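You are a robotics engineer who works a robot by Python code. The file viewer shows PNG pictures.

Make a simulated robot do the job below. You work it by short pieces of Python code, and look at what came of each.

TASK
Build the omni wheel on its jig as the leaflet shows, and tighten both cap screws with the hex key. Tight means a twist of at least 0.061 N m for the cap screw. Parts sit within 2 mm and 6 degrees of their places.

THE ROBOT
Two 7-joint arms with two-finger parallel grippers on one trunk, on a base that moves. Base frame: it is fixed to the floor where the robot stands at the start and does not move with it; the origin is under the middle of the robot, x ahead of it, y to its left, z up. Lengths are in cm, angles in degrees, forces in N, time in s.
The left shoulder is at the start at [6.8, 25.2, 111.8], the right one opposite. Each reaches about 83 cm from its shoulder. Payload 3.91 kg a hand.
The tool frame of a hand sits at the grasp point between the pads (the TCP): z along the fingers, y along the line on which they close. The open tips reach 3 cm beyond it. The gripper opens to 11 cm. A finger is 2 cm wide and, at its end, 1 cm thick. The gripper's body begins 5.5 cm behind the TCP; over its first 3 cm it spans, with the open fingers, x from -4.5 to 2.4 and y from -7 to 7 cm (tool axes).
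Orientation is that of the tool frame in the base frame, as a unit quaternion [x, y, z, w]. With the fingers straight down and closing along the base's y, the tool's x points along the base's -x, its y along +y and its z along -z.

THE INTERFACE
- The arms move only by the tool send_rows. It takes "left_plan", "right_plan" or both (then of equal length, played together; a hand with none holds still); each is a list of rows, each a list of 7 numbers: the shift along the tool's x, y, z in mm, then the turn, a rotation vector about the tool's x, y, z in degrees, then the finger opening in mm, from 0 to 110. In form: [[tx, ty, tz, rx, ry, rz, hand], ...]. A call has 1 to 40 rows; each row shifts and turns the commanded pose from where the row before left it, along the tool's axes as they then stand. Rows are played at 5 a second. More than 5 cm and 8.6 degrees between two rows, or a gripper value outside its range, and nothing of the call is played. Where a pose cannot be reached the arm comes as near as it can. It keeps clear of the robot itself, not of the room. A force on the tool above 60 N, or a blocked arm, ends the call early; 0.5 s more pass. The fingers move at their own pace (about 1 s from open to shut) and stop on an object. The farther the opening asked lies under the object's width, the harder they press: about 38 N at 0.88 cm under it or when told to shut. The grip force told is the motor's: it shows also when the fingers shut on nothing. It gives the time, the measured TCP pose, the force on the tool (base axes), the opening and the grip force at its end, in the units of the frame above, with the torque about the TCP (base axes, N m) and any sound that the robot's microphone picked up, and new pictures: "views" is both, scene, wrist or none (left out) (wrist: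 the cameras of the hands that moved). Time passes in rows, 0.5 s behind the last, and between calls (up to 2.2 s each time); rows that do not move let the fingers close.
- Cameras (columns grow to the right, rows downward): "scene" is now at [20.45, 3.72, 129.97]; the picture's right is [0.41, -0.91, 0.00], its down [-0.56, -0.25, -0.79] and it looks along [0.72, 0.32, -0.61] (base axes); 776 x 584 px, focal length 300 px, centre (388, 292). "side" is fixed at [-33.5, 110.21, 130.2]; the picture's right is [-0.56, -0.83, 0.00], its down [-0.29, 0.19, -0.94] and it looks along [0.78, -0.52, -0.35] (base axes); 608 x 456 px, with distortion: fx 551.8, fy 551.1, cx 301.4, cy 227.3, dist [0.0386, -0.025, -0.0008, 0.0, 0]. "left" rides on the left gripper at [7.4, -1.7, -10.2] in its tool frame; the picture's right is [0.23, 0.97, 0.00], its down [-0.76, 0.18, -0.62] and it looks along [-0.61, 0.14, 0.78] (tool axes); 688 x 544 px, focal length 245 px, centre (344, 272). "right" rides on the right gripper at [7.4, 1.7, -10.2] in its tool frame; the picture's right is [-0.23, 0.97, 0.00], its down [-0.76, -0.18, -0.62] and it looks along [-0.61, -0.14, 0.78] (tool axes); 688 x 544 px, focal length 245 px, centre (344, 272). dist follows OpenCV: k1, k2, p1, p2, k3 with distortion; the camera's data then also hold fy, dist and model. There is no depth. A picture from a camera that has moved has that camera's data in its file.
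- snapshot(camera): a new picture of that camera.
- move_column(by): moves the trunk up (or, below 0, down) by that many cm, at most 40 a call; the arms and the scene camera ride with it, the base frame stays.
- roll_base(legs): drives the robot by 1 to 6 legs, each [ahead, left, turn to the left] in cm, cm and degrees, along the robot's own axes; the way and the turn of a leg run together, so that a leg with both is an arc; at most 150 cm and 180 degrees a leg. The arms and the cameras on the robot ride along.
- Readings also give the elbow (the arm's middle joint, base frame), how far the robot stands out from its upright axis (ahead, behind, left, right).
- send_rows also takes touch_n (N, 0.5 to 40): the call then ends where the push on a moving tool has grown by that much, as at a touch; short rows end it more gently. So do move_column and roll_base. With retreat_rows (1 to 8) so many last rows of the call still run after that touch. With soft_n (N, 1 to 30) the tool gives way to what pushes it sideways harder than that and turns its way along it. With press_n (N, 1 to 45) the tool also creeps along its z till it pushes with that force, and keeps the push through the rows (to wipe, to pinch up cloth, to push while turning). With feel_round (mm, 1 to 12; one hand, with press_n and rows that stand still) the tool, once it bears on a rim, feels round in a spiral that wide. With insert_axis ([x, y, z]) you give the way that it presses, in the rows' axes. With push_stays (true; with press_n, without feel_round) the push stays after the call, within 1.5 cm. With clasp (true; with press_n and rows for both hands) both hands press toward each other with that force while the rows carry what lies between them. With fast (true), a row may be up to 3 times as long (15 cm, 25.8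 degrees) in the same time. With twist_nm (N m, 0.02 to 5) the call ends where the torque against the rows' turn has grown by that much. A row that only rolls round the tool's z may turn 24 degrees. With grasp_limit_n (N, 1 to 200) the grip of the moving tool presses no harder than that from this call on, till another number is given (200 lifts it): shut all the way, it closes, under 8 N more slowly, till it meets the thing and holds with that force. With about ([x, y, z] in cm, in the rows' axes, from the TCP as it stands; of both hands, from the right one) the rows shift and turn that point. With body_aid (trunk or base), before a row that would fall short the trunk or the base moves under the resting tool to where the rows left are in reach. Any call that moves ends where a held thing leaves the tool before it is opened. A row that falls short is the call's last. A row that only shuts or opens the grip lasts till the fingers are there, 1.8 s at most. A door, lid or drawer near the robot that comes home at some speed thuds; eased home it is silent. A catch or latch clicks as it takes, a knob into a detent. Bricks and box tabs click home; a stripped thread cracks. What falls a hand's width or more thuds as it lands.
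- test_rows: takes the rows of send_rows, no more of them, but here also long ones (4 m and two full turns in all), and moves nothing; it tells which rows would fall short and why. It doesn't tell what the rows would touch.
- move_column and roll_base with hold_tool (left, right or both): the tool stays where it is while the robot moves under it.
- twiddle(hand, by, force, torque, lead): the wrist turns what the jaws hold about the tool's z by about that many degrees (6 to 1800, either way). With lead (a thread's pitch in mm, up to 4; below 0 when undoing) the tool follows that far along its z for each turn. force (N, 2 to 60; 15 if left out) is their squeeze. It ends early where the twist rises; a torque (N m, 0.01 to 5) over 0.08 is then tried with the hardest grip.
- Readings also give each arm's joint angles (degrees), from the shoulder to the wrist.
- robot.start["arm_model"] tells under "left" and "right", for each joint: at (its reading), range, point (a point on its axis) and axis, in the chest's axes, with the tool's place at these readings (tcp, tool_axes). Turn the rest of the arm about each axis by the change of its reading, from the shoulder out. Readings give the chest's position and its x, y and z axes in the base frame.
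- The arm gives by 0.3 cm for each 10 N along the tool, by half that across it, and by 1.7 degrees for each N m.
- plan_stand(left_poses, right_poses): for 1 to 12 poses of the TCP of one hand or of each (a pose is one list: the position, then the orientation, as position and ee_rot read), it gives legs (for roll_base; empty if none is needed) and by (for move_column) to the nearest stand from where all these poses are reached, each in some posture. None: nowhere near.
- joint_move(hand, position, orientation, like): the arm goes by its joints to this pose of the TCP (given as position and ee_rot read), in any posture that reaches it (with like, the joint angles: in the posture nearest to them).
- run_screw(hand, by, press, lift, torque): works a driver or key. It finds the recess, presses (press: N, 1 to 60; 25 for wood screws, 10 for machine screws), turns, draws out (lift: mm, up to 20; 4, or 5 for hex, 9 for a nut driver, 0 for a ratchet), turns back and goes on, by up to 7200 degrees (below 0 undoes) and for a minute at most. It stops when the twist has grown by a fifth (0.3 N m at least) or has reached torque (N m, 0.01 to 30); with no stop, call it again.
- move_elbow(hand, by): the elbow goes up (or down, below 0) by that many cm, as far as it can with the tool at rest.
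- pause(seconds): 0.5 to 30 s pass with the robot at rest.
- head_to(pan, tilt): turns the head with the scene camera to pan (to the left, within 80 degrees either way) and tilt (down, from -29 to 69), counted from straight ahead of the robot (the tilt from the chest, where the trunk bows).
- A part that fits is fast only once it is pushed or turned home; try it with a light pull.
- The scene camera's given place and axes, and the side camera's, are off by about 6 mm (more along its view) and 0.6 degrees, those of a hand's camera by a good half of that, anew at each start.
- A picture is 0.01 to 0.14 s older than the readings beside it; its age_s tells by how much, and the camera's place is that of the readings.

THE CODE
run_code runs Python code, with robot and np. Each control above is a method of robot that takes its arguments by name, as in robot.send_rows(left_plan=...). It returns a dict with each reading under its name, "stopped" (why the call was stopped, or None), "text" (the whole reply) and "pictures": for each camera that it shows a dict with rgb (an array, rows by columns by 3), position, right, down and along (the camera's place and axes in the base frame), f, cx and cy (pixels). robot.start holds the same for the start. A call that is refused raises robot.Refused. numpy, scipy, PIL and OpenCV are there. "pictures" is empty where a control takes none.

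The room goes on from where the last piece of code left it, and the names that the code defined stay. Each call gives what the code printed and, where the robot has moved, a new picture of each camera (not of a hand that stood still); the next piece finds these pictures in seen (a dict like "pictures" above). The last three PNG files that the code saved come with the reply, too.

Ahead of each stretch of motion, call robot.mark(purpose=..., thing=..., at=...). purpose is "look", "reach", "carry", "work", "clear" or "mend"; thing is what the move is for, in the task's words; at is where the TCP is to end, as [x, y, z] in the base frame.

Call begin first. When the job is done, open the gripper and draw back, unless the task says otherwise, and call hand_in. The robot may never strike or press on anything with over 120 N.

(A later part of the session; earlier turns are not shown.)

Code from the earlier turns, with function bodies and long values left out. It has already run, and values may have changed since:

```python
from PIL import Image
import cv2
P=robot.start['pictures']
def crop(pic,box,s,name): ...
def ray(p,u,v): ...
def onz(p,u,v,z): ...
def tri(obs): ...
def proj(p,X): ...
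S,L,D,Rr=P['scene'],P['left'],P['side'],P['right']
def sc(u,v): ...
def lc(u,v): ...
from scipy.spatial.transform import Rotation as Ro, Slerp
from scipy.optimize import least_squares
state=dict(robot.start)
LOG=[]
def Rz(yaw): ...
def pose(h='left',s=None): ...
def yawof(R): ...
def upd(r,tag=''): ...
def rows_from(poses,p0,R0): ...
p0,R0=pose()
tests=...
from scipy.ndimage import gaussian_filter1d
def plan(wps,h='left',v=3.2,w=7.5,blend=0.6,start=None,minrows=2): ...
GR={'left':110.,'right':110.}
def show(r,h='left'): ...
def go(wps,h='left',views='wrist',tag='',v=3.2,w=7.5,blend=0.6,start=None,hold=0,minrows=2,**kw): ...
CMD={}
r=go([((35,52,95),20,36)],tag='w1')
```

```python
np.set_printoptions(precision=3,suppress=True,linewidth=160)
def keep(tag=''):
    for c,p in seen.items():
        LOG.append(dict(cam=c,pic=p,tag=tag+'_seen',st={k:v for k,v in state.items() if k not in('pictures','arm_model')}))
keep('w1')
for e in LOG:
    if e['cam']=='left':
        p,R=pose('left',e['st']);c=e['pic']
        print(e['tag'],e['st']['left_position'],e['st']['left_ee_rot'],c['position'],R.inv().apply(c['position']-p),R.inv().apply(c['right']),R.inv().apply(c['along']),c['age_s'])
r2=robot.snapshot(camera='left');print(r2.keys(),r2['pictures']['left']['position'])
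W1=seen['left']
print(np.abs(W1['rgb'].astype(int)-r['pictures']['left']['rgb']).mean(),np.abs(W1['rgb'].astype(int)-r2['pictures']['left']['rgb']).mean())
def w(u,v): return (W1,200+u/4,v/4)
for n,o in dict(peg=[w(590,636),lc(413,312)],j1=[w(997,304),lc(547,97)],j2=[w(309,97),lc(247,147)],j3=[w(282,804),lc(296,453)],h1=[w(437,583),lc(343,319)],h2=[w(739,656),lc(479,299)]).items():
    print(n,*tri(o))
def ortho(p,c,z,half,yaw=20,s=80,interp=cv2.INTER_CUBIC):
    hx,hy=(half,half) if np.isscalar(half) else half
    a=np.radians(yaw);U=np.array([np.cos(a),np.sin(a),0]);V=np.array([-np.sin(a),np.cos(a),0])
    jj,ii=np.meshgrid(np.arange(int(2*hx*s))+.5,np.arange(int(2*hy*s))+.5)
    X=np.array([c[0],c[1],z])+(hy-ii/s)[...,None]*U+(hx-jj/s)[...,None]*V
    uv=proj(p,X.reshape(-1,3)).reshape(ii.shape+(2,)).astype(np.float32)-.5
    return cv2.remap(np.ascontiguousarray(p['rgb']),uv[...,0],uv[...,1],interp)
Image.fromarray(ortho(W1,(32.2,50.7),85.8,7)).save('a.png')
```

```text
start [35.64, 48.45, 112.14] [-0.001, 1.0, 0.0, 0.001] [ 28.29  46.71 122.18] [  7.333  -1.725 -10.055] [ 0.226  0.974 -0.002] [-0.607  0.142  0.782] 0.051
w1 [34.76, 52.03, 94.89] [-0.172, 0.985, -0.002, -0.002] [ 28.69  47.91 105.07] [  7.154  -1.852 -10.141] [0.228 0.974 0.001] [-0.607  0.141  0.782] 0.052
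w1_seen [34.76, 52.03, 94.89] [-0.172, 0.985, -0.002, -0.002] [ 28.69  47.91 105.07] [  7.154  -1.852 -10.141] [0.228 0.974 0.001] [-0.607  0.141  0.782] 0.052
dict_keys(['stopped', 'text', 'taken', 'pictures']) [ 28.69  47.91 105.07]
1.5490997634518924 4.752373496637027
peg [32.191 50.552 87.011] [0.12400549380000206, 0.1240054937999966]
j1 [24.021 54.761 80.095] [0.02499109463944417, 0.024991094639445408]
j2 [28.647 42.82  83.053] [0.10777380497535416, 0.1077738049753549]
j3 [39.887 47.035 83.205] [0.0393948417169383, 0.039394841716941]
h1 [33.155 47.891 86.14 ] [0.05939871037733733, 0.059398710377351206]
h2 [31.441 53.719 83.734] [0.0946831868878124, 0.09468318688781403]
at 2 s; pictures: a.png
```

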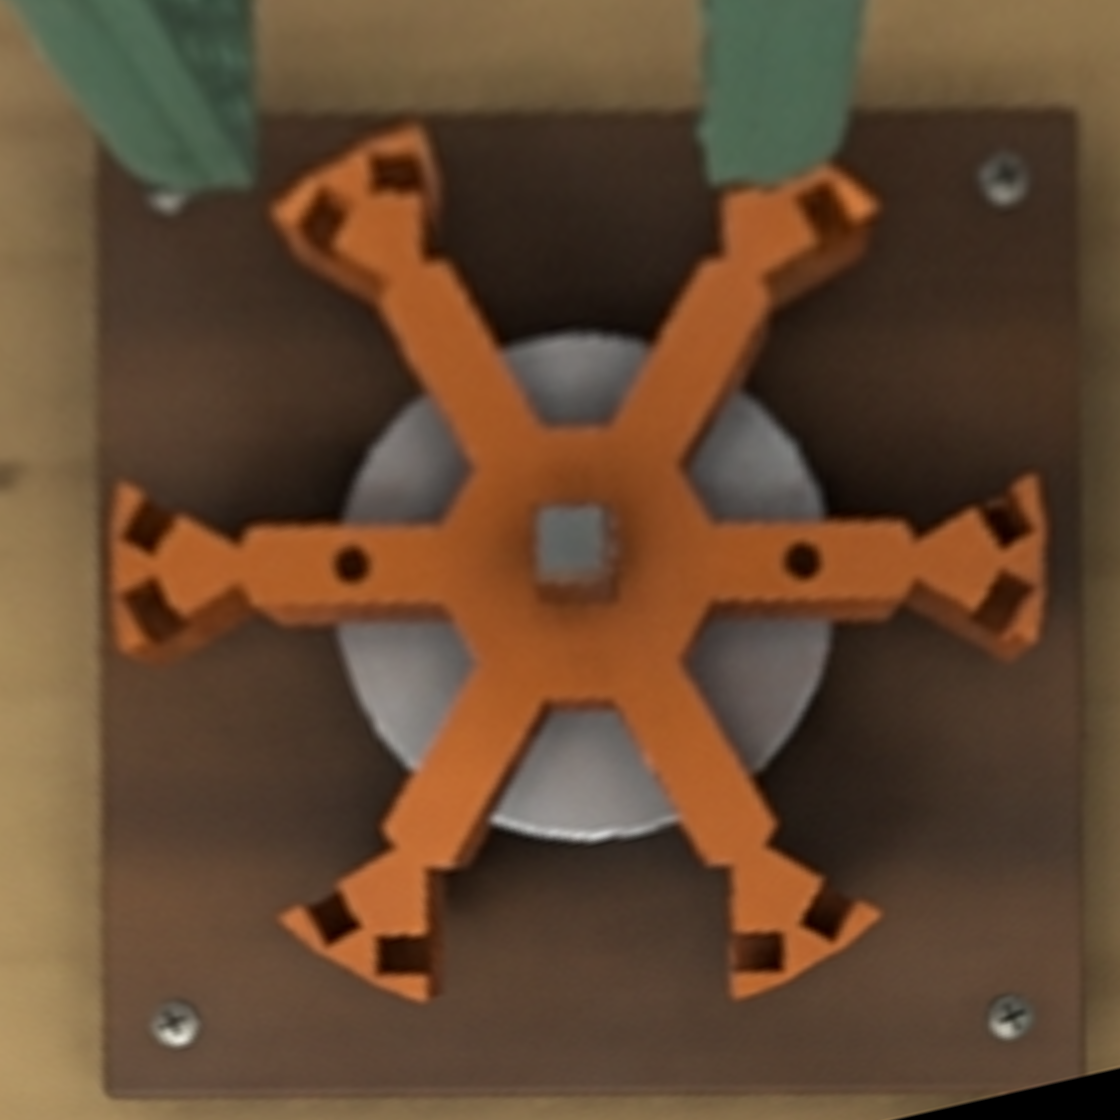

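```python
def mount(h):
    s=1 if h=='left' else -1
    a=np.array([-0.6075,0.142*s,0.7815]);a/=np.linalg.norm(a)
    r=np.array([a[1],-a[0],0]);r/=np.linalg.norm(r);d=np.cross(a,r)
    return np.array([7.4,-1.73*s,-10.2]),Ro.from_matrix(np.stack([r,d,a],1))
def camR(c): return Ro.from_matrix(np.stack([c['right'],c['down'],c['along']],1))
def toolpose(c,h='left'):
    t,Rm=mount(h);R=camR(c)*Rm.inv();return c['position']-R.apply(t),R
def lastpic(h='left'):
    return [e for e in LOG if e['cam']==h][-1]['pic']
def here(h='left'): return toolpose(lastpic(h),h)
def pp(h='left'):
    p,R=here(h);print('  cam-based',p,'yaw %.2f'%yawof(R),'tilt',np.round(R.apply([0,0,1])*57.3,2)[:2])
print(mount('left')[1].as_matrix().T);print(toolpose(L)[0],toolpose(L)[1].as_quat());pp()
r=go([((46.3,58.2,91.5),20,28)],tag='w2',start=here());pp()
crop(r['pictures']['left'],(200,0,688,300),3,'a.png')
```

```text
[[ 0.228  0.974  0.   ]
 [-0.761  0.178 -0.624]
 [-0.608  0.142  0.782]]
[ 35.695  48.461 111.987] [-0.     1.     0.001  0.   ]
  cam-based [35.026 51.988 94.822] yaw 19.82 tilt [-0.22 -0.33]
t 3.8 pos [46.09 58.31 91.75] yaw 20.28 zaxis [-0.15  0.21] F [0.8, -0.1, -0.4] T [0.01, -0.03, -0.01] w 2.83 0.0 stop None
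   > left joints allow a turn about the tool's z of: [190.0, -150.0]
  cam-based [46.288 58.265 91.587] yaw 20.23 tilt [-0.1   0.24]
at 4 s; pictures: scene, left, side, a.png
```

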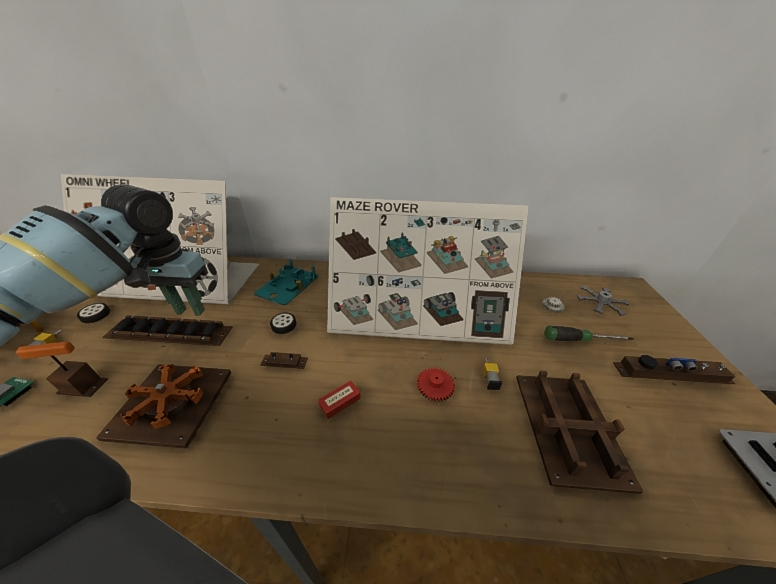

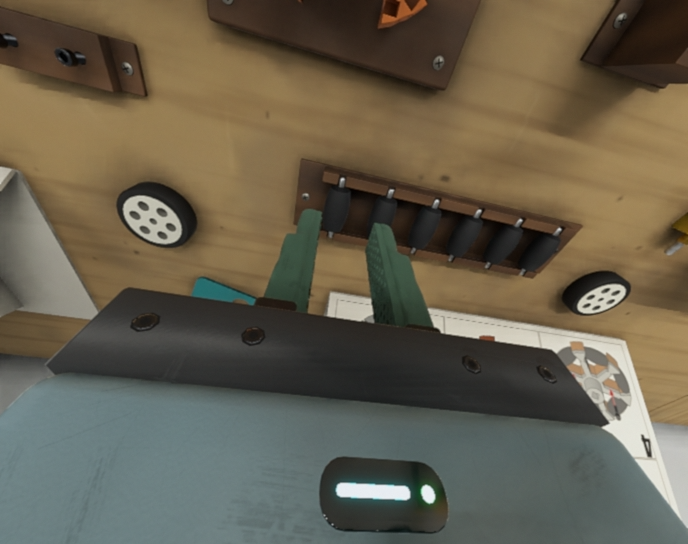

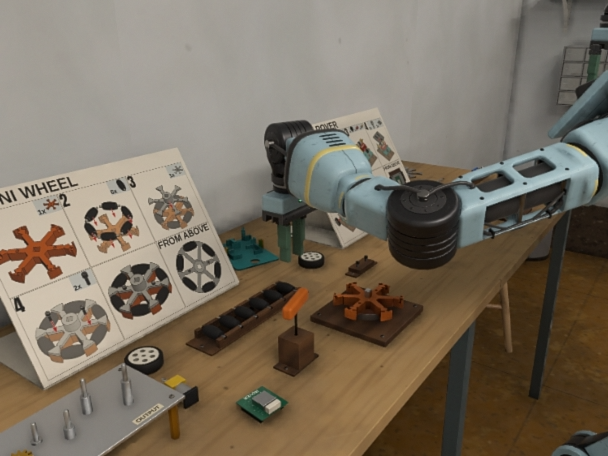

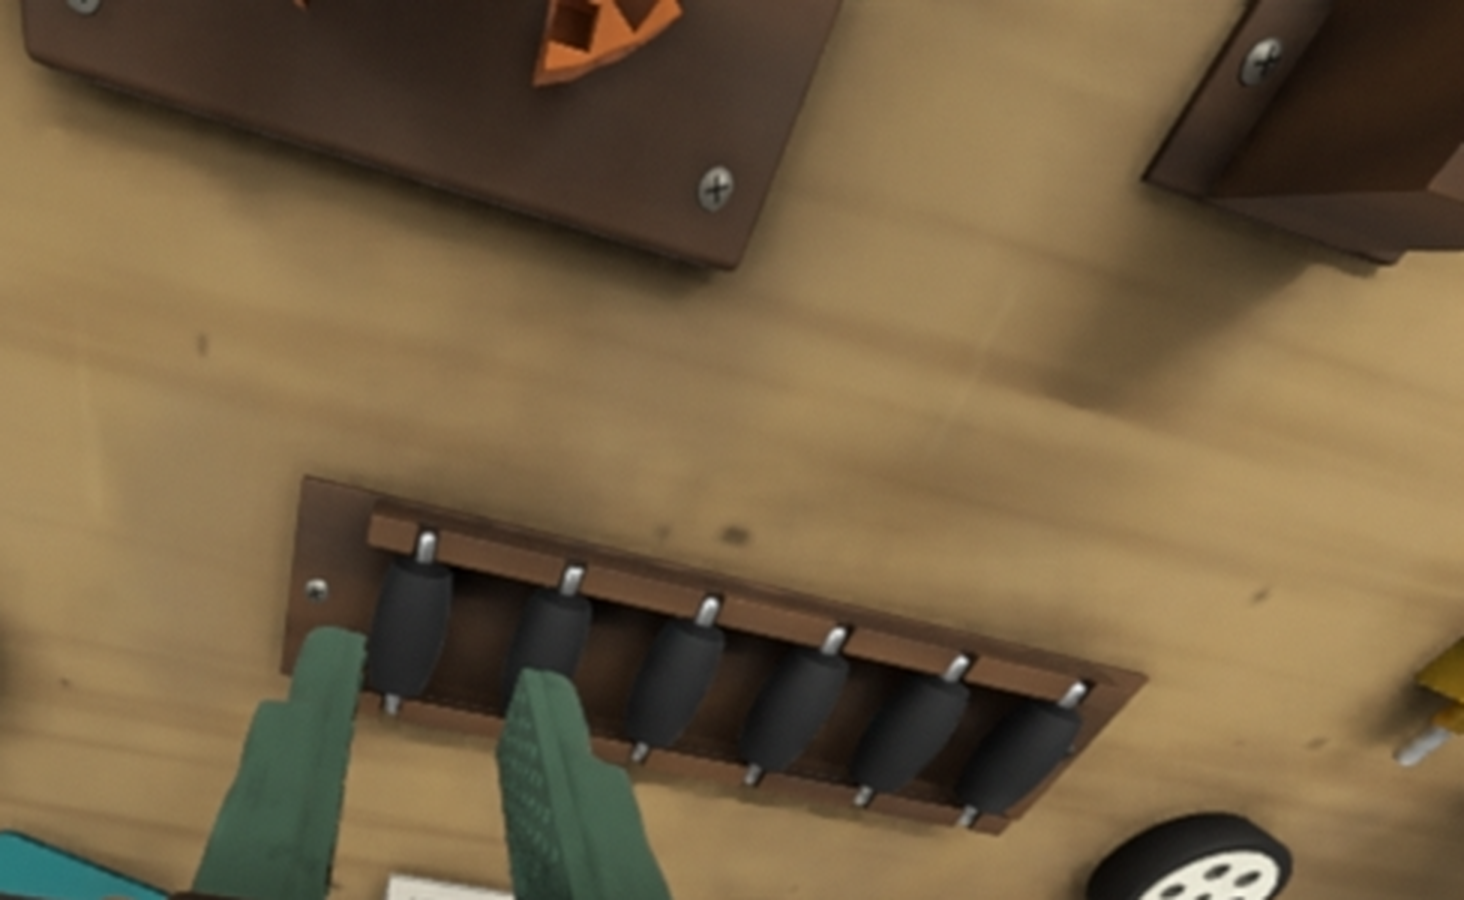

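```python
keep('w2');W2=seen['left']
def avgpic(h='left',n=6):
    ps=[robot.snapshot(camera=h)['pictures'][h] for _ in range(n)]
    q=dict(ps[-1]);q['rgb']=np.mean([p['rgb'] for p in ps],0).round().astype(np.uint8)
    return q
W2=avgpic();print(W2['position'],seen['left']['position'])
ims=[ortho(p,(40,55),82,(30,20),s=20) for p in (L,W1,W2)]
for n,i in zip('abc',ims): Image.fromarray(i).save(n+'.png')
```

```text
[ 39.96  54.04 101.78] [ 39.96  54.04 101.78]
at 4 s; pictures: a.png, b.png, c.png
```

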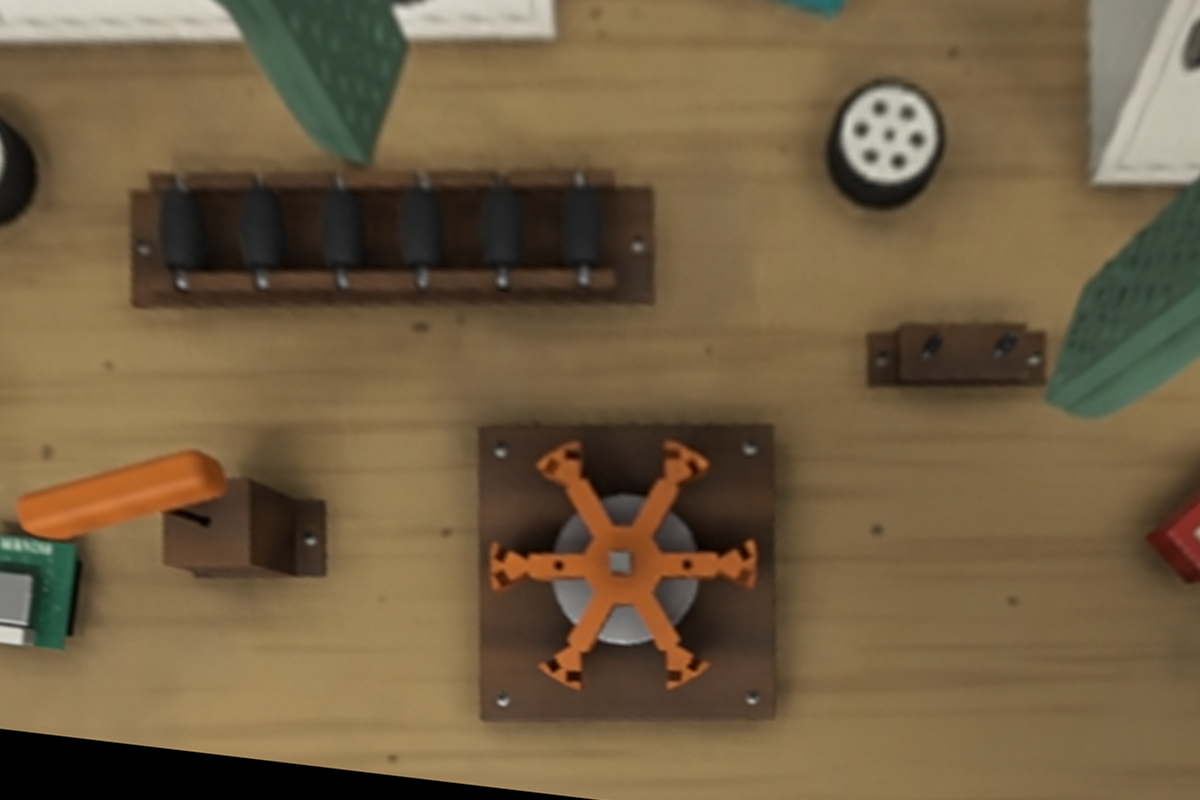

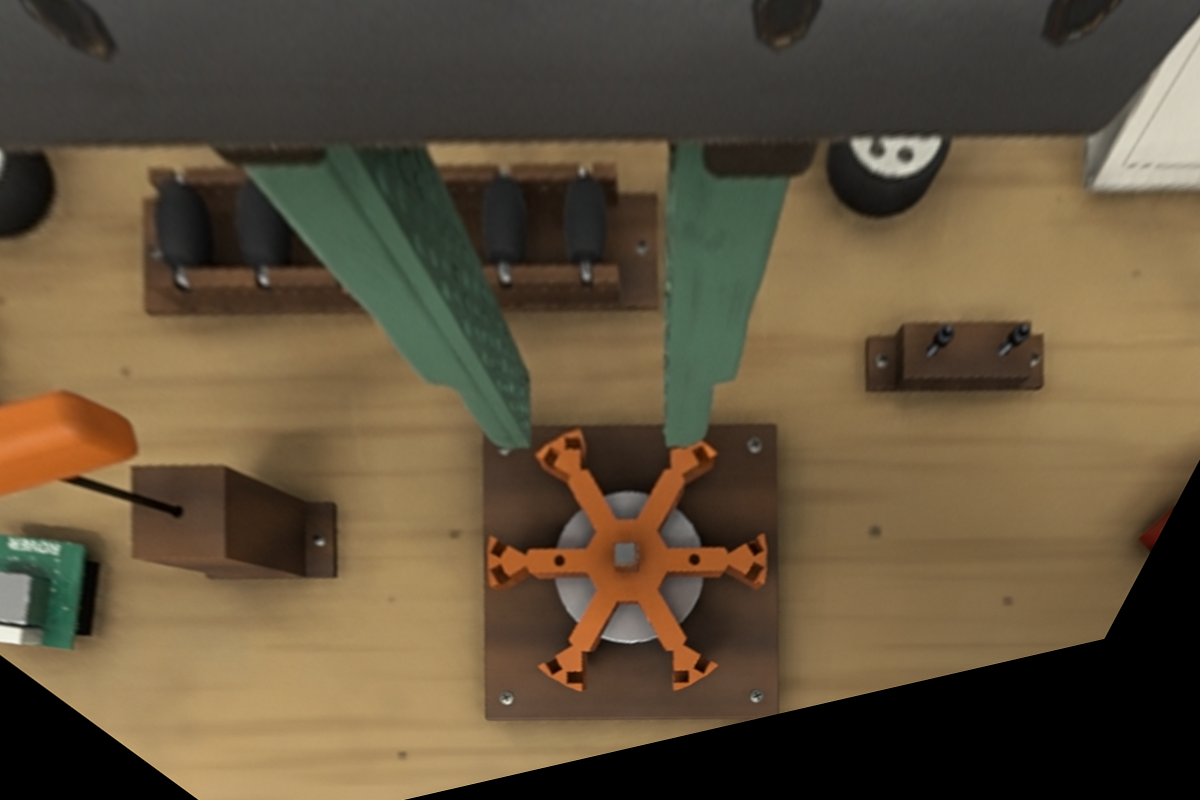

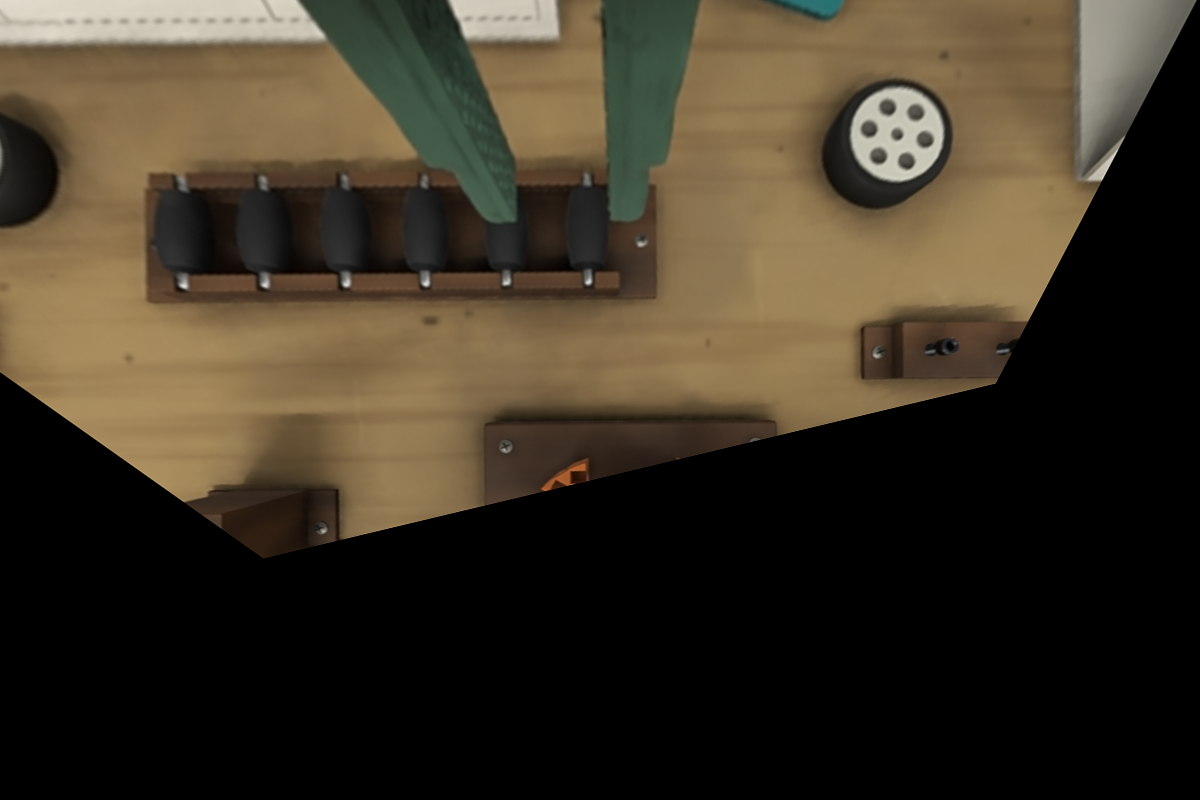

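```python
def UV(yaw=20):
    a=np.radians(yaw);return np.array([np.cos(a),np.sin(a),0]),np.array([-np.sin(a),np.cos(a),0])
U,V=UV()
def o2w(x,y,c=(40,55),z=82,half=(30,20),s=20,yaw=20):
    hx,hy=(half,half) if np.isscalar(half) else half
    U,V=UV(yaw);return np.array([c[0],c[1],z])+(hy-y/s)*U+(hx-x/s)*V
def backz(p,uv,z):
    uv=np.atleast_2d(uv);d=p['along']+((uv[:,0]-p['cx'])/p['f'])[:,None]*p['right']+((uv[:,1]-p['cy'])/p['f'])[:,None]*p['down']
    return p['position']+d*((z-p['position'][2])/d[:,2])[:,None]
def blob(p,X,rad=0.6,sg=0.15,flat=False):
    g=p['rgb'].astype(float).mean(2);X=np.array(X,float)
    for it in range(2):
        c=proj(p,X)[0]
        if not(4<c[0]<684 and 4<c[1]<540): return None
        uu,vv=np.meshgrid(np.arange(max(0,int(c[0])-22),min(688,int(c[0])+23)),np.arange(max(0,int(c[1])-22),min(544,int(c[1])+23)))
        Q=backz(p,np.stack([uu.ravel()+.5,vv.ravel()+.5],1),X[2])-X;m=np.hypot(Q[:,0],Q[:,1])<rad
        if m.sum()<11: return None
        q=Q[m,:2];I=g[vv.ravel()[m],uu.ravel()[m]]
        def f(a):
            d=q-a[:2];e=(a[2]*d[:,0]+a[3]*d[:,1])**2+(a[4]*d[:,1])**2
            return np.r_[a[5]+(0 if flat else q@a[6:8])-a[8]*np.exp(-.5*e**1.3)-I,a[6:8]*.01]
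        s=least_squares(f,[0,0,1/sg,0,1/sg,np.percentile(I,75),0,0,np.percentile(I,75)-I.min()],max_nfev=60)
        if np.hypot(*s.x[:2])>rad*.7: return None
        X[:2]+=s.x[:2]
    return proj(p,X)[0],s.x[8],np.std(s.fun)
man={ 'k1':[(421,327),None,(431,320)],'k2':[(460,319),None,(468,313)],'k3':[(709,350),None,(708,343)],'k4':[(109,366),(126,371),(129,357)],
'k5':[(877,529),(875,531),None],'k6':[(1012,601),(1008,601),None],'k7':[(448,532),(454,534),None],'k8':[(392,758),(402,755),None],'k9':[(382,599),(391,599),None],'k10':[(953,51),None,(944,55)],
'hL':[(558,565),(559,560),None],'hR':[(686,565),(694,559),None],
'w1':[(871,156),(877,149),(878,156)],'w2':[(899,161),(905,155),(906,161)],'w3':[(917,139),None,(925,139)],'w4':[(908,113),None,(916,112)],'w5':[(880,108),None,(887,107)],'w6':[(862,130),None,(869,129)]}
VIEWS=[L,W1,W2];OBS={}
for n,l in man.items():
    for i,xy in enumerate(l):
        if xy is None: continue
        b=blob(VIEWS[i],o2w(*xy),rad={'k':.7,'h':.5,'w':.75}[n[0]],sg={'k':.15,'h':.2,'w':.3}[n[0]],flat=n[0]!='k')
        if b is not None: OBS[n,i]=b[0]
        print(n,i,b)
def corr(p,x=None,h='left'):
    x=CAL[h] if x is None else x
    t,R=toolpose(p,h);dR=R*Ro.from_rotvec(x[3:6],degrees=True)*R.inv()
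    q=dict(p);q['position']=p['position']+R.apply(x[:3])
    M=(dR*camR(p)).as_matrix()
    q['right'],q['down'],q['along']=M.T;q['f']=p['f']*(1+x[6]/100);return q
CAL={'left':np.zeros(7),'right':np.zeros(7)};PT={}
def BA(verbose=True):
    names=sorted({n for n,i in OBS if sum(1 for m,j in OBS if m==n)>1 or n[0]=='k'})
    X0=[PT[n] if n in PT else tri([(VIEWS[i],*OBS[m,i]) for m,i in OBS if m==n])[0] for n in names]
    keys=[k for k in OBS if k[0] in names]
    byv={i:[k for k in keys if k[1]==i] for i in range(len(VIEWS))}
    order=[k for i in byv for k in byv[i]]
    def f(x):
        X=x[8:].reshape(-1,3);res=[]
        for i,ks in byv.items():
            if ks: res.append(((proj(corr(VIEWS[i],x[:7]),X[[names.index(k[0]) for k in ks]])-np.array([OBS[k] for k in ks]))/0.15).ravel())
        res.append(x[:3]/.3);res.append(x[3:6]/.4);res.append([x[6]/.3])
        res.append([(X[j,2]-x[7])/.01 for j,n in enumerate(names) if n[0]=='k'])
        return np.concatenate(res)
    s=least_squares(f,np.r_[CAL['left'],81.3,np.ravel(X0)],loss='soft_l1',f_scale=1.5)
    sd=np.sqrt(np.diag(np.linalg.inv(s.jac.T@s.jac)))
    CAL['left']=s.x[:7];PT.update(zip(names,s.x[8:].reshape(-1,3)));global ZT;ZT=s.x[7]
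    e=s.fun[:2*len(order)].reshape(-1,2)*.15
    print('cal',s.x[:8],'\n sd',sd[:8],'rms',e.std(),'n',len(e))
    if verbose: print([(k,np.round(x,2)) for k,x in zip(order,e) if np.hypot(*x)>.45])
    return dict(zip(order,e))
E=BA();print(PT)
```

```text
k1 0 (array([431.129, 196.255]), np.float64(29.605615300900944), np.float64(0.9042714274473727))
k1 2 (array([445.097, 178.547]), np.float64(39.3959601559188), np.float64(2.0350112403275697))
k2 0 (array([418.976, 199.767]), np.float64(10.464202217613042), np.float64(1.5168892148715747))
k2 2 (array([421.135, 177.392]), np.float64(14.469051135266032), np.float64(2.253162495695525))
k3 0 (array([345.376, 199.439]), np.float64(12.972237857067697), np.float64(1.1141070900064098))
k3 2 (array([267.458, 114.761]), np.float64(19.67228690029898), np.float64(1.509939278104463))
k4 0 (array([532.436, 173.29 ]), np.float64(21.46181751037803), np.float64(1.4851076760019528))
k4 1 (array([526.4  , 284.039]), np.float64(21.47428728849881), np.float64(1.4915519112931348))
k4 2 (array([620.052, 198.754]), np.float64(25.490779566541956), np.float64(1.7226657605656936))
k5 0 (array([282.529, 148.44 ]), np.float64(34.416741750411674), np.float64(0.923221779702107))
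k5 1 (array([199.61, 137.28]), np.float64(35.543009609003185), np.float64(1.3714892098596905))
k6 0 (array([229.296, 127.356]), np.float64(24.37303134789822), np.float64(0.7677457787362838))
k6 1 (array([95.263, 60.223]), np.float64(26.173867941224255), np.float64(0.8686712632663844))
k7 0 (array([429.23 , 127.959]), np.float64(29.49666245490754), np.float64(2.1158689690464763))
k7 1 (array([432.848, 191.717]), np.float64(31.91118672764462), np.float64(2.4681997394418165))
k8 0 (array([463.187,  11.071]), np.float64(36.680389008026225), np.float64(2.983634885666317))
k8 1 (array([538.042,  47.022]), np.float64(41.07297921078773), np.float64(3.6100486014566173))
k9 0 (array([456.462,  96.057]), np.float64(13.090375641286025), np.float64(0.7995809646078756))
k9 1 (array([481.927, 164.166]), np.float64(15.587127365899176), np.float64(1.0107894581917276))
k10 0 (array([295.932, 273.744]), np.float64(21.87737531051192), np.float64(1.5107214063127048))
k10 2 (array([136.617, 252.426]), np.float64(29.798778999635907), np.float64(2.3679202379133844))
hL 0 (array([389.685, 119.878]), np.float64(88.81482619069892), np.float64(2.147319633595967))
hL 1 (array([384.873, 164.129]), np.float64(103.26179455970843), np.float64(5.018652236741693))
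hR 0 (array([344.244, 126.446]), np.float64(80.15481113589586), np.float64(1.6031497197680742))
hR 1 (array([309.403, 146.025]), np.float64(100.40673653407346), np.float64(5.86085813803839))
w1 0 (array([310.094, 251.573]), np.float64(122.21138340996254), np.float64(2.2831740726327276))
w1 1 None
w1 2 (array([161.872, 212.228]), np.float64(161.61406989433598), np.float64(14.467333073891949))
w2 0 (array([302.878, 251.208]), np.float64(133.90521112222234), np.float64(2.701422520937024))
w2 1 (array([206.294, 294.151]), np.float64(151.48397846325102), np.float64(7.181454228075613))
w2 2 (array([143.279, 205.954]), np.float64(164.2099039051763), np.float64(15.48633405721213))
w3 0 (array([299.489, 256.142]), np.float64(131.144436364037), np.float64(4.119511701378537))
w3 2 (array([134.922, 215.149]), np.float64(159.14952715686397), np.float64(14.153620894823346))
w4 0 (array([303.405, 261.286]), np.float64(119.78956798068948), np.float64(3.3726792682264715))
w4 2 (array([144.865, 229.812]), np.float64(152.29931427532256), np.float64(12.66286541968414))
w5 0 (array([310.281, 261.615]), np.float64(122.52892026051202), np.float64(2.321950299040293))
w5 2 (array([162.296, 235.31 ]), np.float64(159.14958664357863), np.float64(13.131073415729881))
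w6 0 (array([313.78 , 256.885]), np.float64(128.12846437909914), np.float64(3.310745541424434))
w6 2 (array([170.865, 227.097]), np.float64(158.72709970542846), np.float64(13.954396717291793))
cal [-0.611  0.125  0.014 -0.077  0.081  0.009  0.462 80.568] 
 sd [0.109 0.141 0.299 0.083 0.084 0.062 0.284 0.301] rms 0.061015408668042025 n 38
[]
{'hL': array([31.952, 53.814, 84.522]), 'hR': array([34.055, 48.21 , 84.454]), 'k1': array([41.416, 65.392, 80.567]), 'k10': array([64.039, 44.499, 80.567]), 'k2': array([42.465, 63.619, 80.568]), 'k3': array([45.358, 51.06 , 80.567]), 'k4': array([34.039, 79.877, 80.567]), 'k5': array([39.628, 39.738, 80.568]), 'k6': array([38.554, 31.889, 80.569]), 'k7': array([31.91 , 60.582, 80.568]), 'k8': array([19.965, 59.202, 80.567]), 'k9': array([27.516, 62.54 , 80.568]), 'w1': array([56.34 , 46.645, 82.372]), 'w2': array([56.525, 45.303, 82.44 ]), 'w3': array([57.908, 44.771, 82.329]), 'w4': array([58.94 , 45.683, 82.392]), 'w5': array([58.758, 47.031, 82.335]), 'w6': array([57.424, 47.532, 82.374])}
at 4 s; pictures: none, as the robot has not moved
```

```python
from PIL import ImageDraw
def toolcam(p,h='left',x=None):
    q=corr(p,x,h);t,R=toolpose(p,h);Ri=R.inv()
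    q['position']=Ri.apply(q['position']-t)
    for k in('right','down','along'): q[k]=Ri.apply(q[k])
    return q
def overlay(p,box,s,lines=(),pts=(),name=None,col=(255,0,255)):
    im=Image.fromarray(p['rgb']).crop(box);im=im.resize((int(im.width*s),int(im.height*s)),Image.BICUBIC);d=ImageDraw.Draw(im)
    for l in lines:
        uv=(proj(p,np.array(l,float))-box[:2])*s;d.line([tuple(x) for x in uv],fill=col,width=1)
    for X in pts:
        x,y=(proj(p,np.array(X,float))[0]-box[:2])*s;d.line([x-5,y,x+5,y],fill=(0,255,255));d.line([x,y-5,x,y+5],fill=(0,255,255))
    if name: im.save(name)
    return im
def fingerlines(w,hw=1,zt=3):
    out=[]
    for s in(-1,1):
        y=s*w/2;out.append([(hw,y,-3),(hw,y,zt),(-hw,y,zt),(-hw,y,-3)]);out.append([(hw,y,zt),(hw,y+s,zt),(hw,y+s,0)])
    return out
overlay(toolcam(W2),(260,190,440,335),8,fingerlines(2.81),name='a.png')
a=overlay(toolcam(L),(170,180,260,290),8,fingerlines(11.0));b=overlay(toolcam(L),(415,220,505,330),8,fingerlines(11.0))
Image.fromarray(np.hstack([a,b])).save('b.png')
overlay(toolcam(W1),(260,190,440,335),8,fingerlines(3.58),name='c.png');
```

```text
at 4 s; pictures: a.png, b.png, c.png
```

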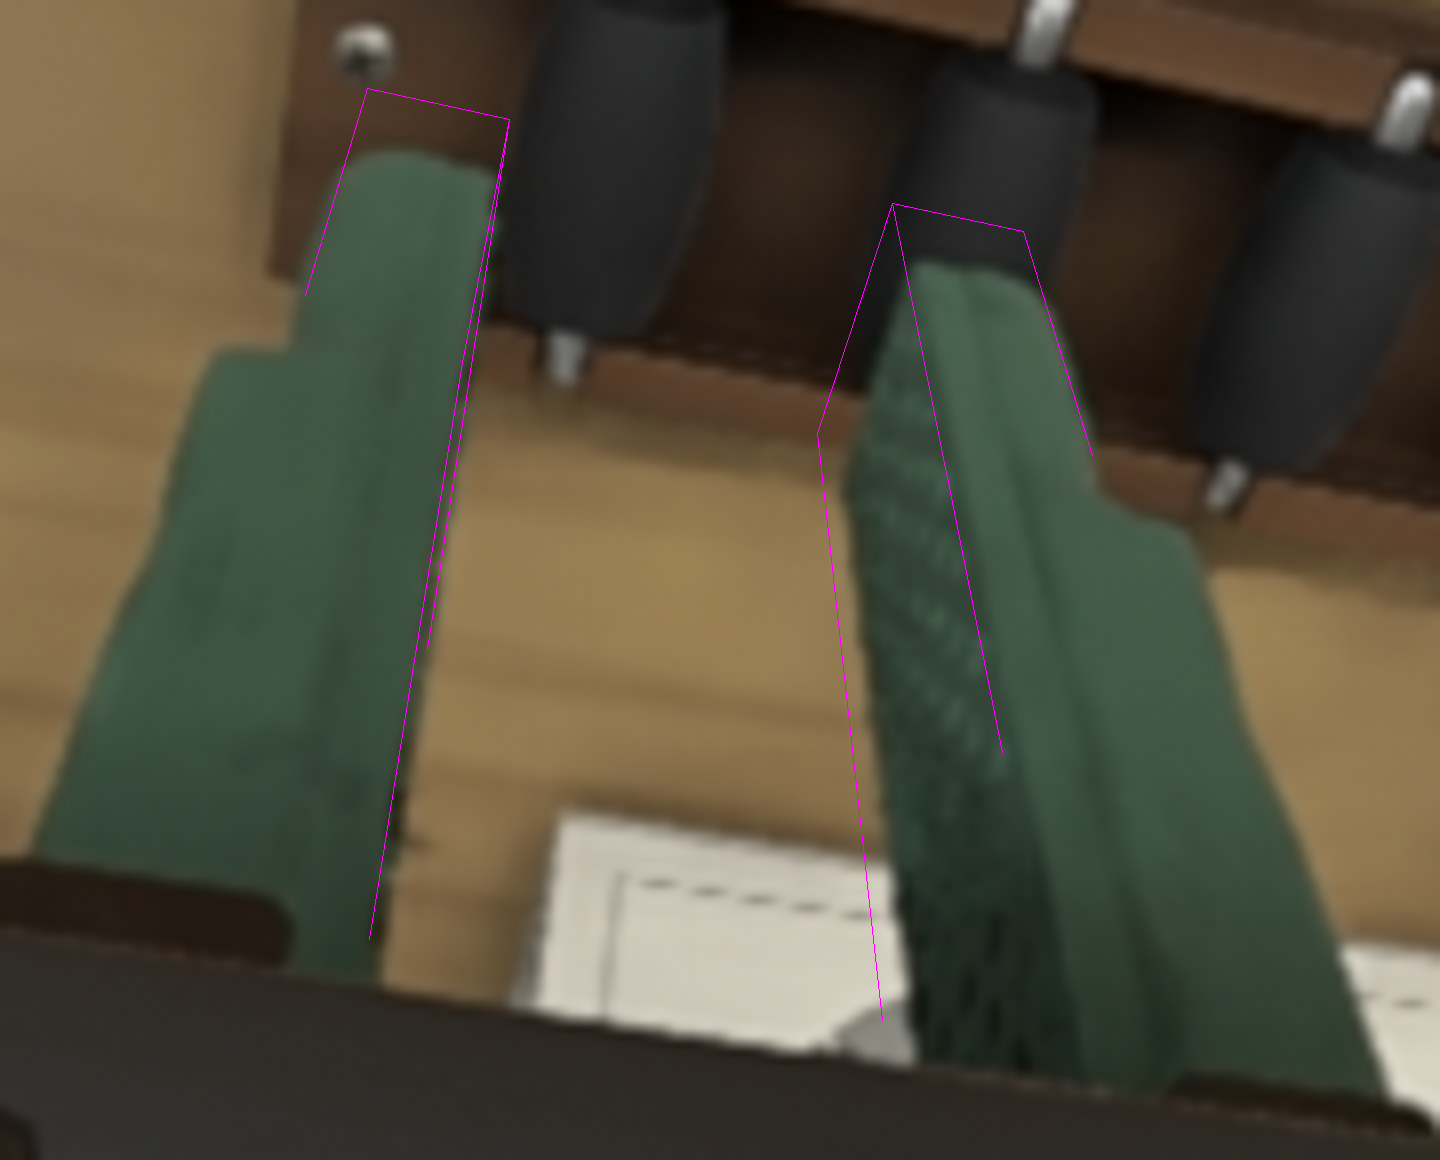

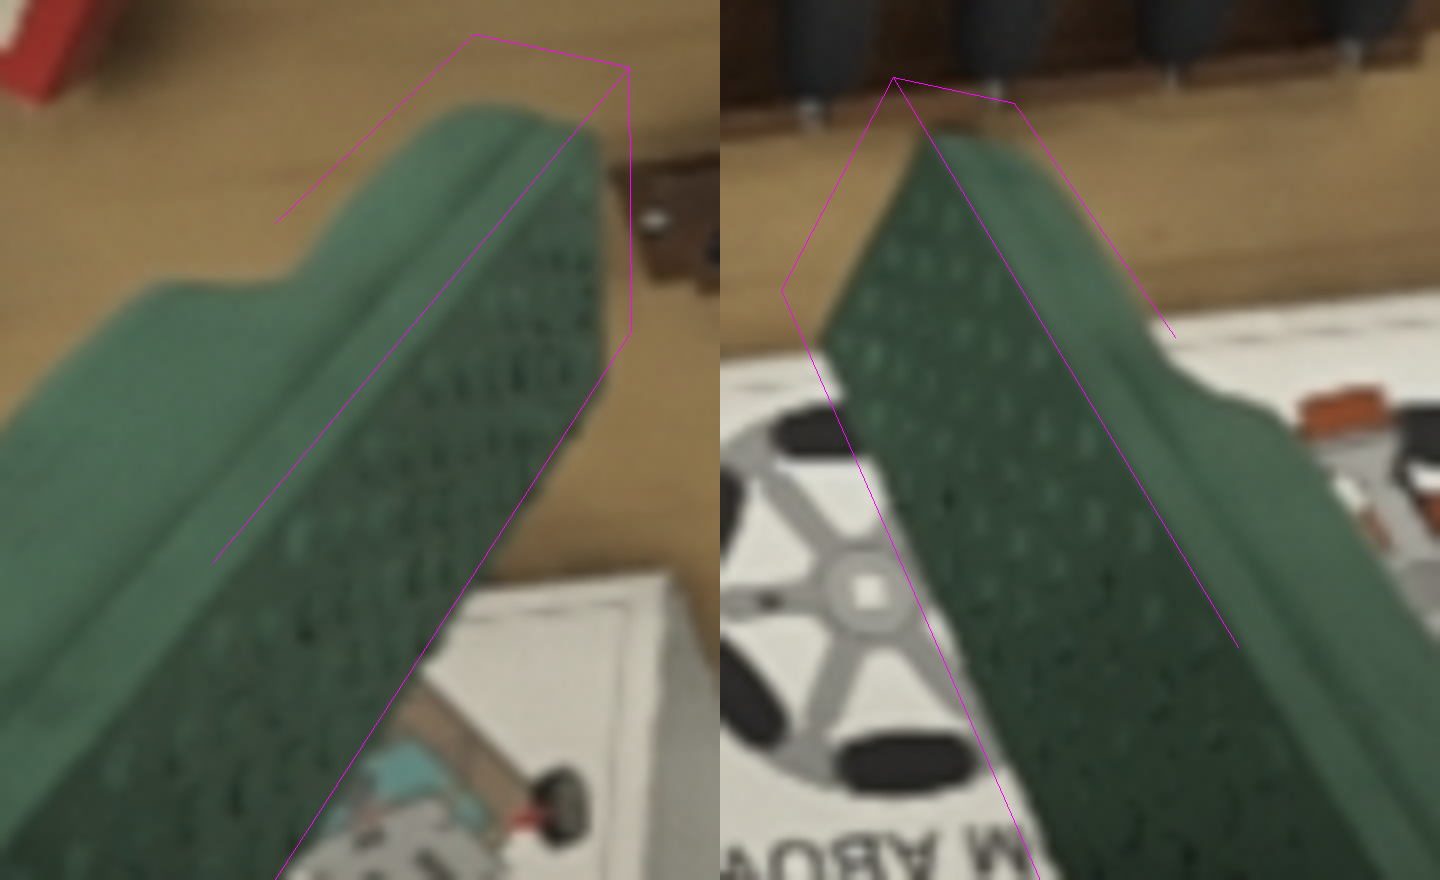

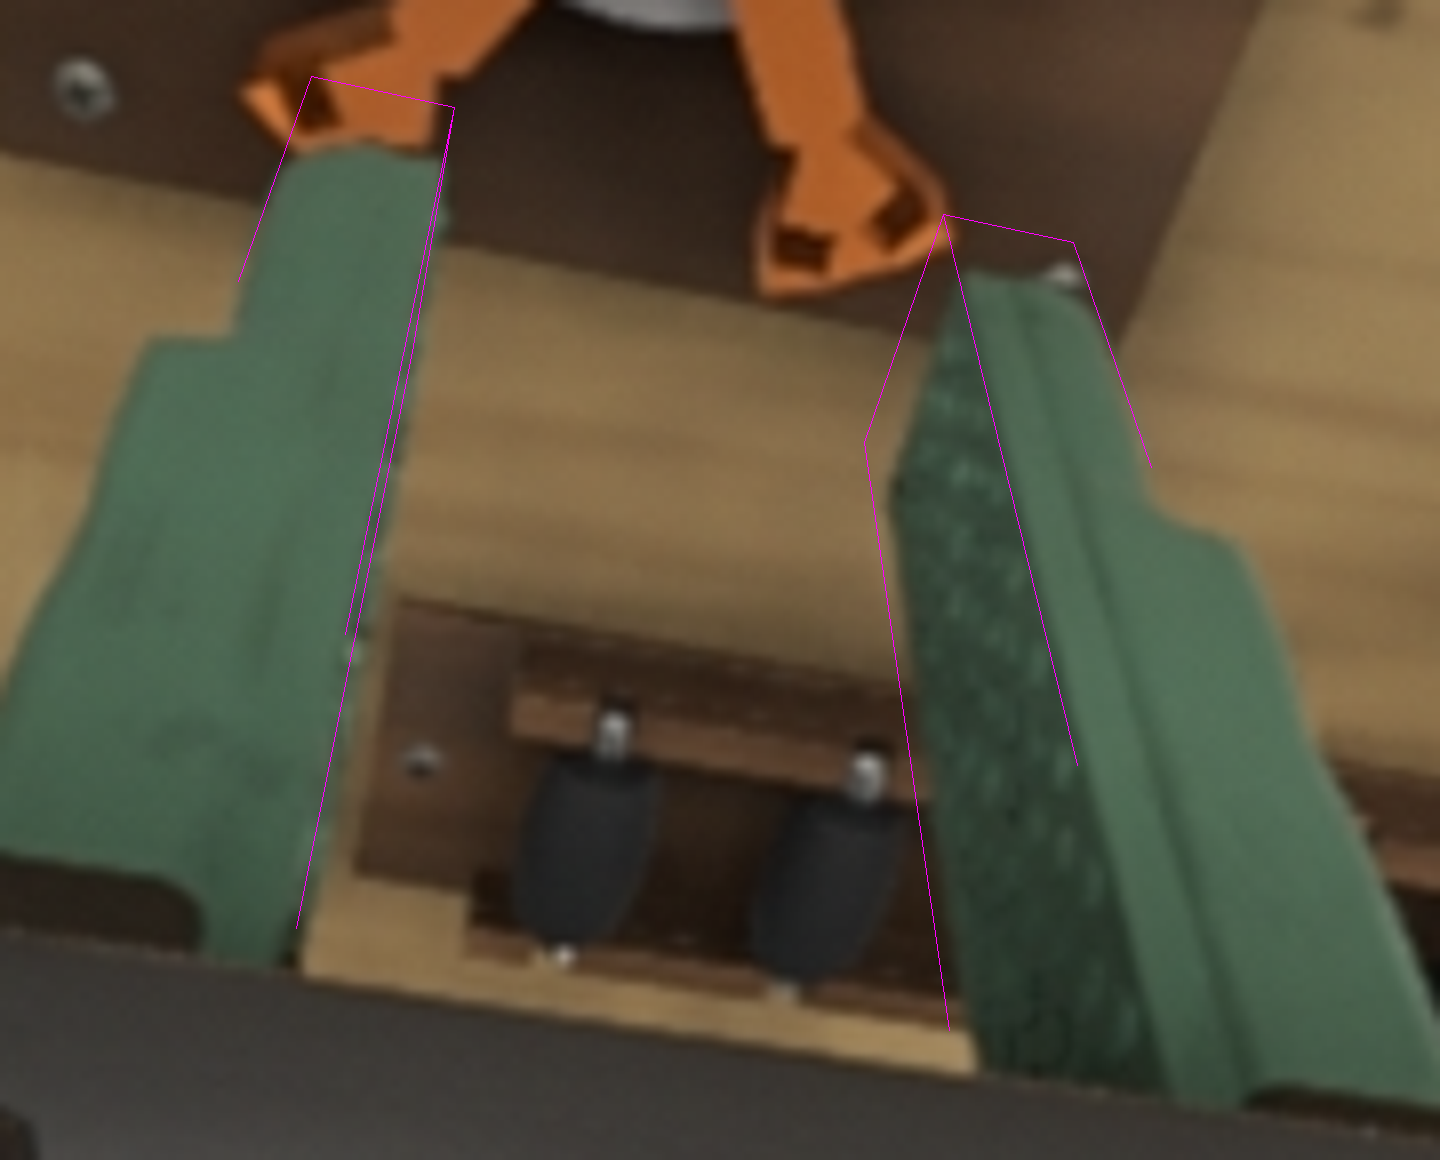

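```python
FO=[(2.81,1,1,260+915/8,190+258/8),(2.81,1,-1,260+843/8,190+487/8),(2.81,-1,1,260+500/8,190+175/8),
(3.58,1,1,260+967/8,190+268/8),(3.58,1,-1,260+888/8,190+497/8),(3.58,-1,1,260+447/8,190+162/8),
(11,-1,1,170+600/8,180+130/8),(11,-1,-1,170+607/8,180+390/8),(11,1,1,415+205/8,220+130/8),(11,1,-1,415+98/8,220+345/8)]
def fitfing():
    def f(a):
        x=CAL['left'].copy();x[:3]=a[:3];q=toolcam(W2,x=x)
        return np.concatenate([proj(q,np.array([sx*a[3],s*(w_/2+a[4]),3]))[0]-(u,v) for w_,s,sx,u,v in FO])
    s=least_squares(f,[0,0,0,1,0]);print(s.x,s.fun.std());return s.x
a=fitfing()
CAL['left'][:3]=a[:3]
for k in('k1','k3','k4','hL','hR'): print(k,tri([(corr(VIEWS[i]),*OBS[m,i]) for m,i in OBS if m==k]))
zr=82.9
ims=[ortho(corr(p),(44.5,67),zr,(13,3.5),s=55) for p in (L,W1,W2)]
Image.fromarray(np.clip(np.vstack(ims)*1.5,0,255).astype(np.uint8)).save('a.png')
```

```text
[-0.488  0.04   0.591  0.983  0.079] 0.5135134494545197
k1 (array([41.349, 65.429, 79.727]), [0.025041270631902455, 0.025041270631882596])
k3 (array([45.243, 50.959, 79.998]), [0.032805755774766555, 0.032805755774762455])
k4 (array([33.941, 79.851, 79.916]), [0.019520662936921424, 0.02370626280622184, 0.014444969402570122])
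hL (array([31.864, 53.744, 83.789]), [0.02022227966818663, 0.02022227966818888])
hR (array([33.873, 48.091, 84.278]), [0.000495571258304004, 0.0004955712583050907])
at 4 s; pictures: a.png
```

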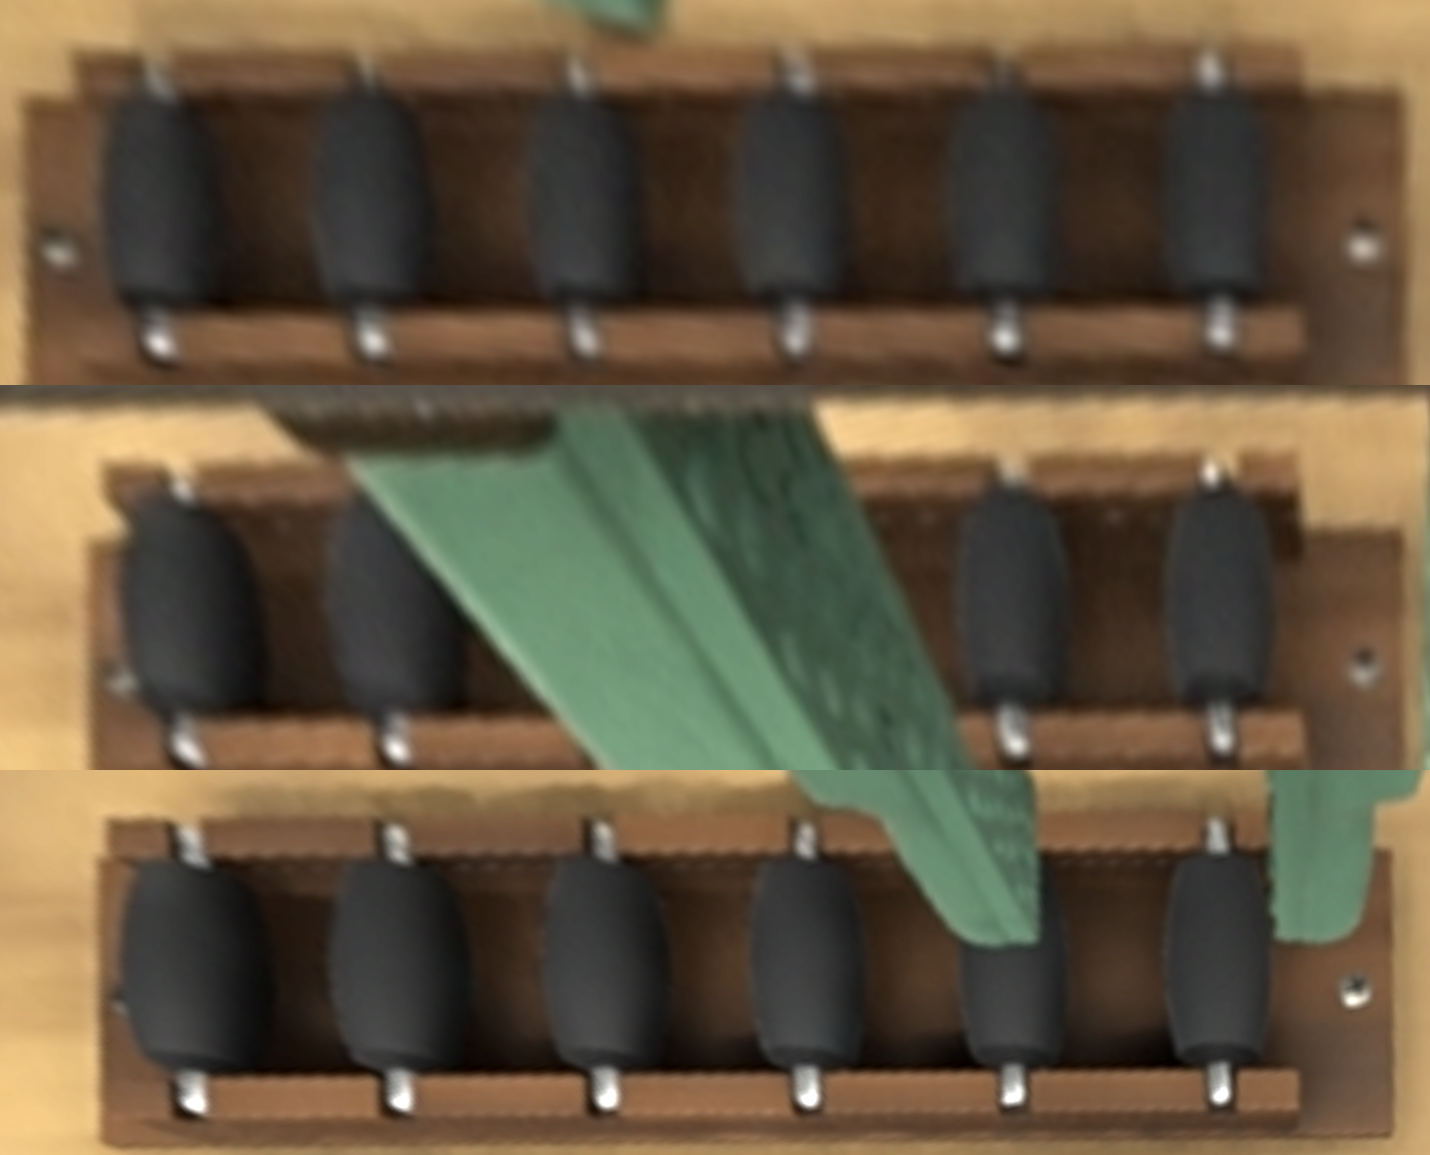

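```python
PRI=np.array([-.49,.04,.59]);PSD=np.array([.08,.05,.005])
def BA(verbose=True):
    names=sorted({n for n,i in OBS if sum(1 for m,j in OBS if m==n)>1 or n[0]=='k'})
    X0=[PT[n] if n in PT else tri([(corr(VIEWS[i]),*OBS[m,i]) for m,i in OBS if m==n])[0] for n in names]
    keys=[k for k in OBS if k[0] in names]
    byv={i:[k for k in keys if k[1]==i] for i in range(len(VIEWS))}
    order=[k for i in byv for k in byv[i]]
    idx={i:[names.index(k[0]) for k in ks] for i,ks in byv.items()};ob={i:np.array([OBS[k] for k in ks]) for i,ks in byv.items()}
    cache={}
    def f(x):
        X=x[8:].reshape(-1,3);res=[];key=tuple(x[:7])
        if key not in cache: cache[key]=[corr(v,x[:7]) for v in VIEWS]
        for i,ks in byv.items():
            if ks: res.append(((proj(cache[key][i],X[idx[i]])-ob[i])/0.12).ravel())
        res.append((x[:3]-PRI)/PSD);res.append(x[3:6]/.4);res.append([x[6]/.3])
        res.append([(X[j,2]-x[7])/.01 for j,n in enumerate(names) if n[0]=='k'])
        res.append([(X[names.index('hL'),2]-X[names.index('hR'),2])/.01])
        return np.concatenate(res)
    s=least_squares(f,np.r_[CAL['left'],ZT,np.ravel(X0)],loss='soft_l1',f_scale=1.5)
    sd=np.sqrt(np.diag(np.linalg.inv(s.jac.T@s.jac)))
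    CAL['left']=s.x[:7];PT.update(zip(names,s.x[8:].reshape(-1,3)));globals()['ZT']=s.x[7]
    e=s.fun[:2*len(order)].reshape(-1,2)*.12
    print('cal',s.x[:8],'\n sd',sd[:8],'rms',e.std(),'n',len(e))
    if verbose: print([(k,np.round(x,2)) for k,x in zip(order,e) if np.hypot(*x)>.45])
    return dict(zip(order,e))
E=BA();print(PT['hL'],PT['hR'],np.linalg.norm(PT['hL']-PT['hR']))
zr=81.55
ims=[ortho(corr(p),(44.7,67.8),zr,(13,3.5),s=55) for p in (L,W1,W2)]
Image.fromarray(np.clip(np.vstack(ims)*1.5,0,255).astype(np.uint8)).save('a.png')
```

```text
cal [-0.564  0.041  0.59  -0.071  0.032 -0.012  0.617 79.982] 
 sd [0.066 0.047 0.005 0.055 0.043 0.05  0.136 0.025] rms 0.06066302954816354 n 38
[]
[31.968 53.738 83.901] [34.06  48.128 83.901] 5.986875706427638
at 4 s; pictures: a.png
```

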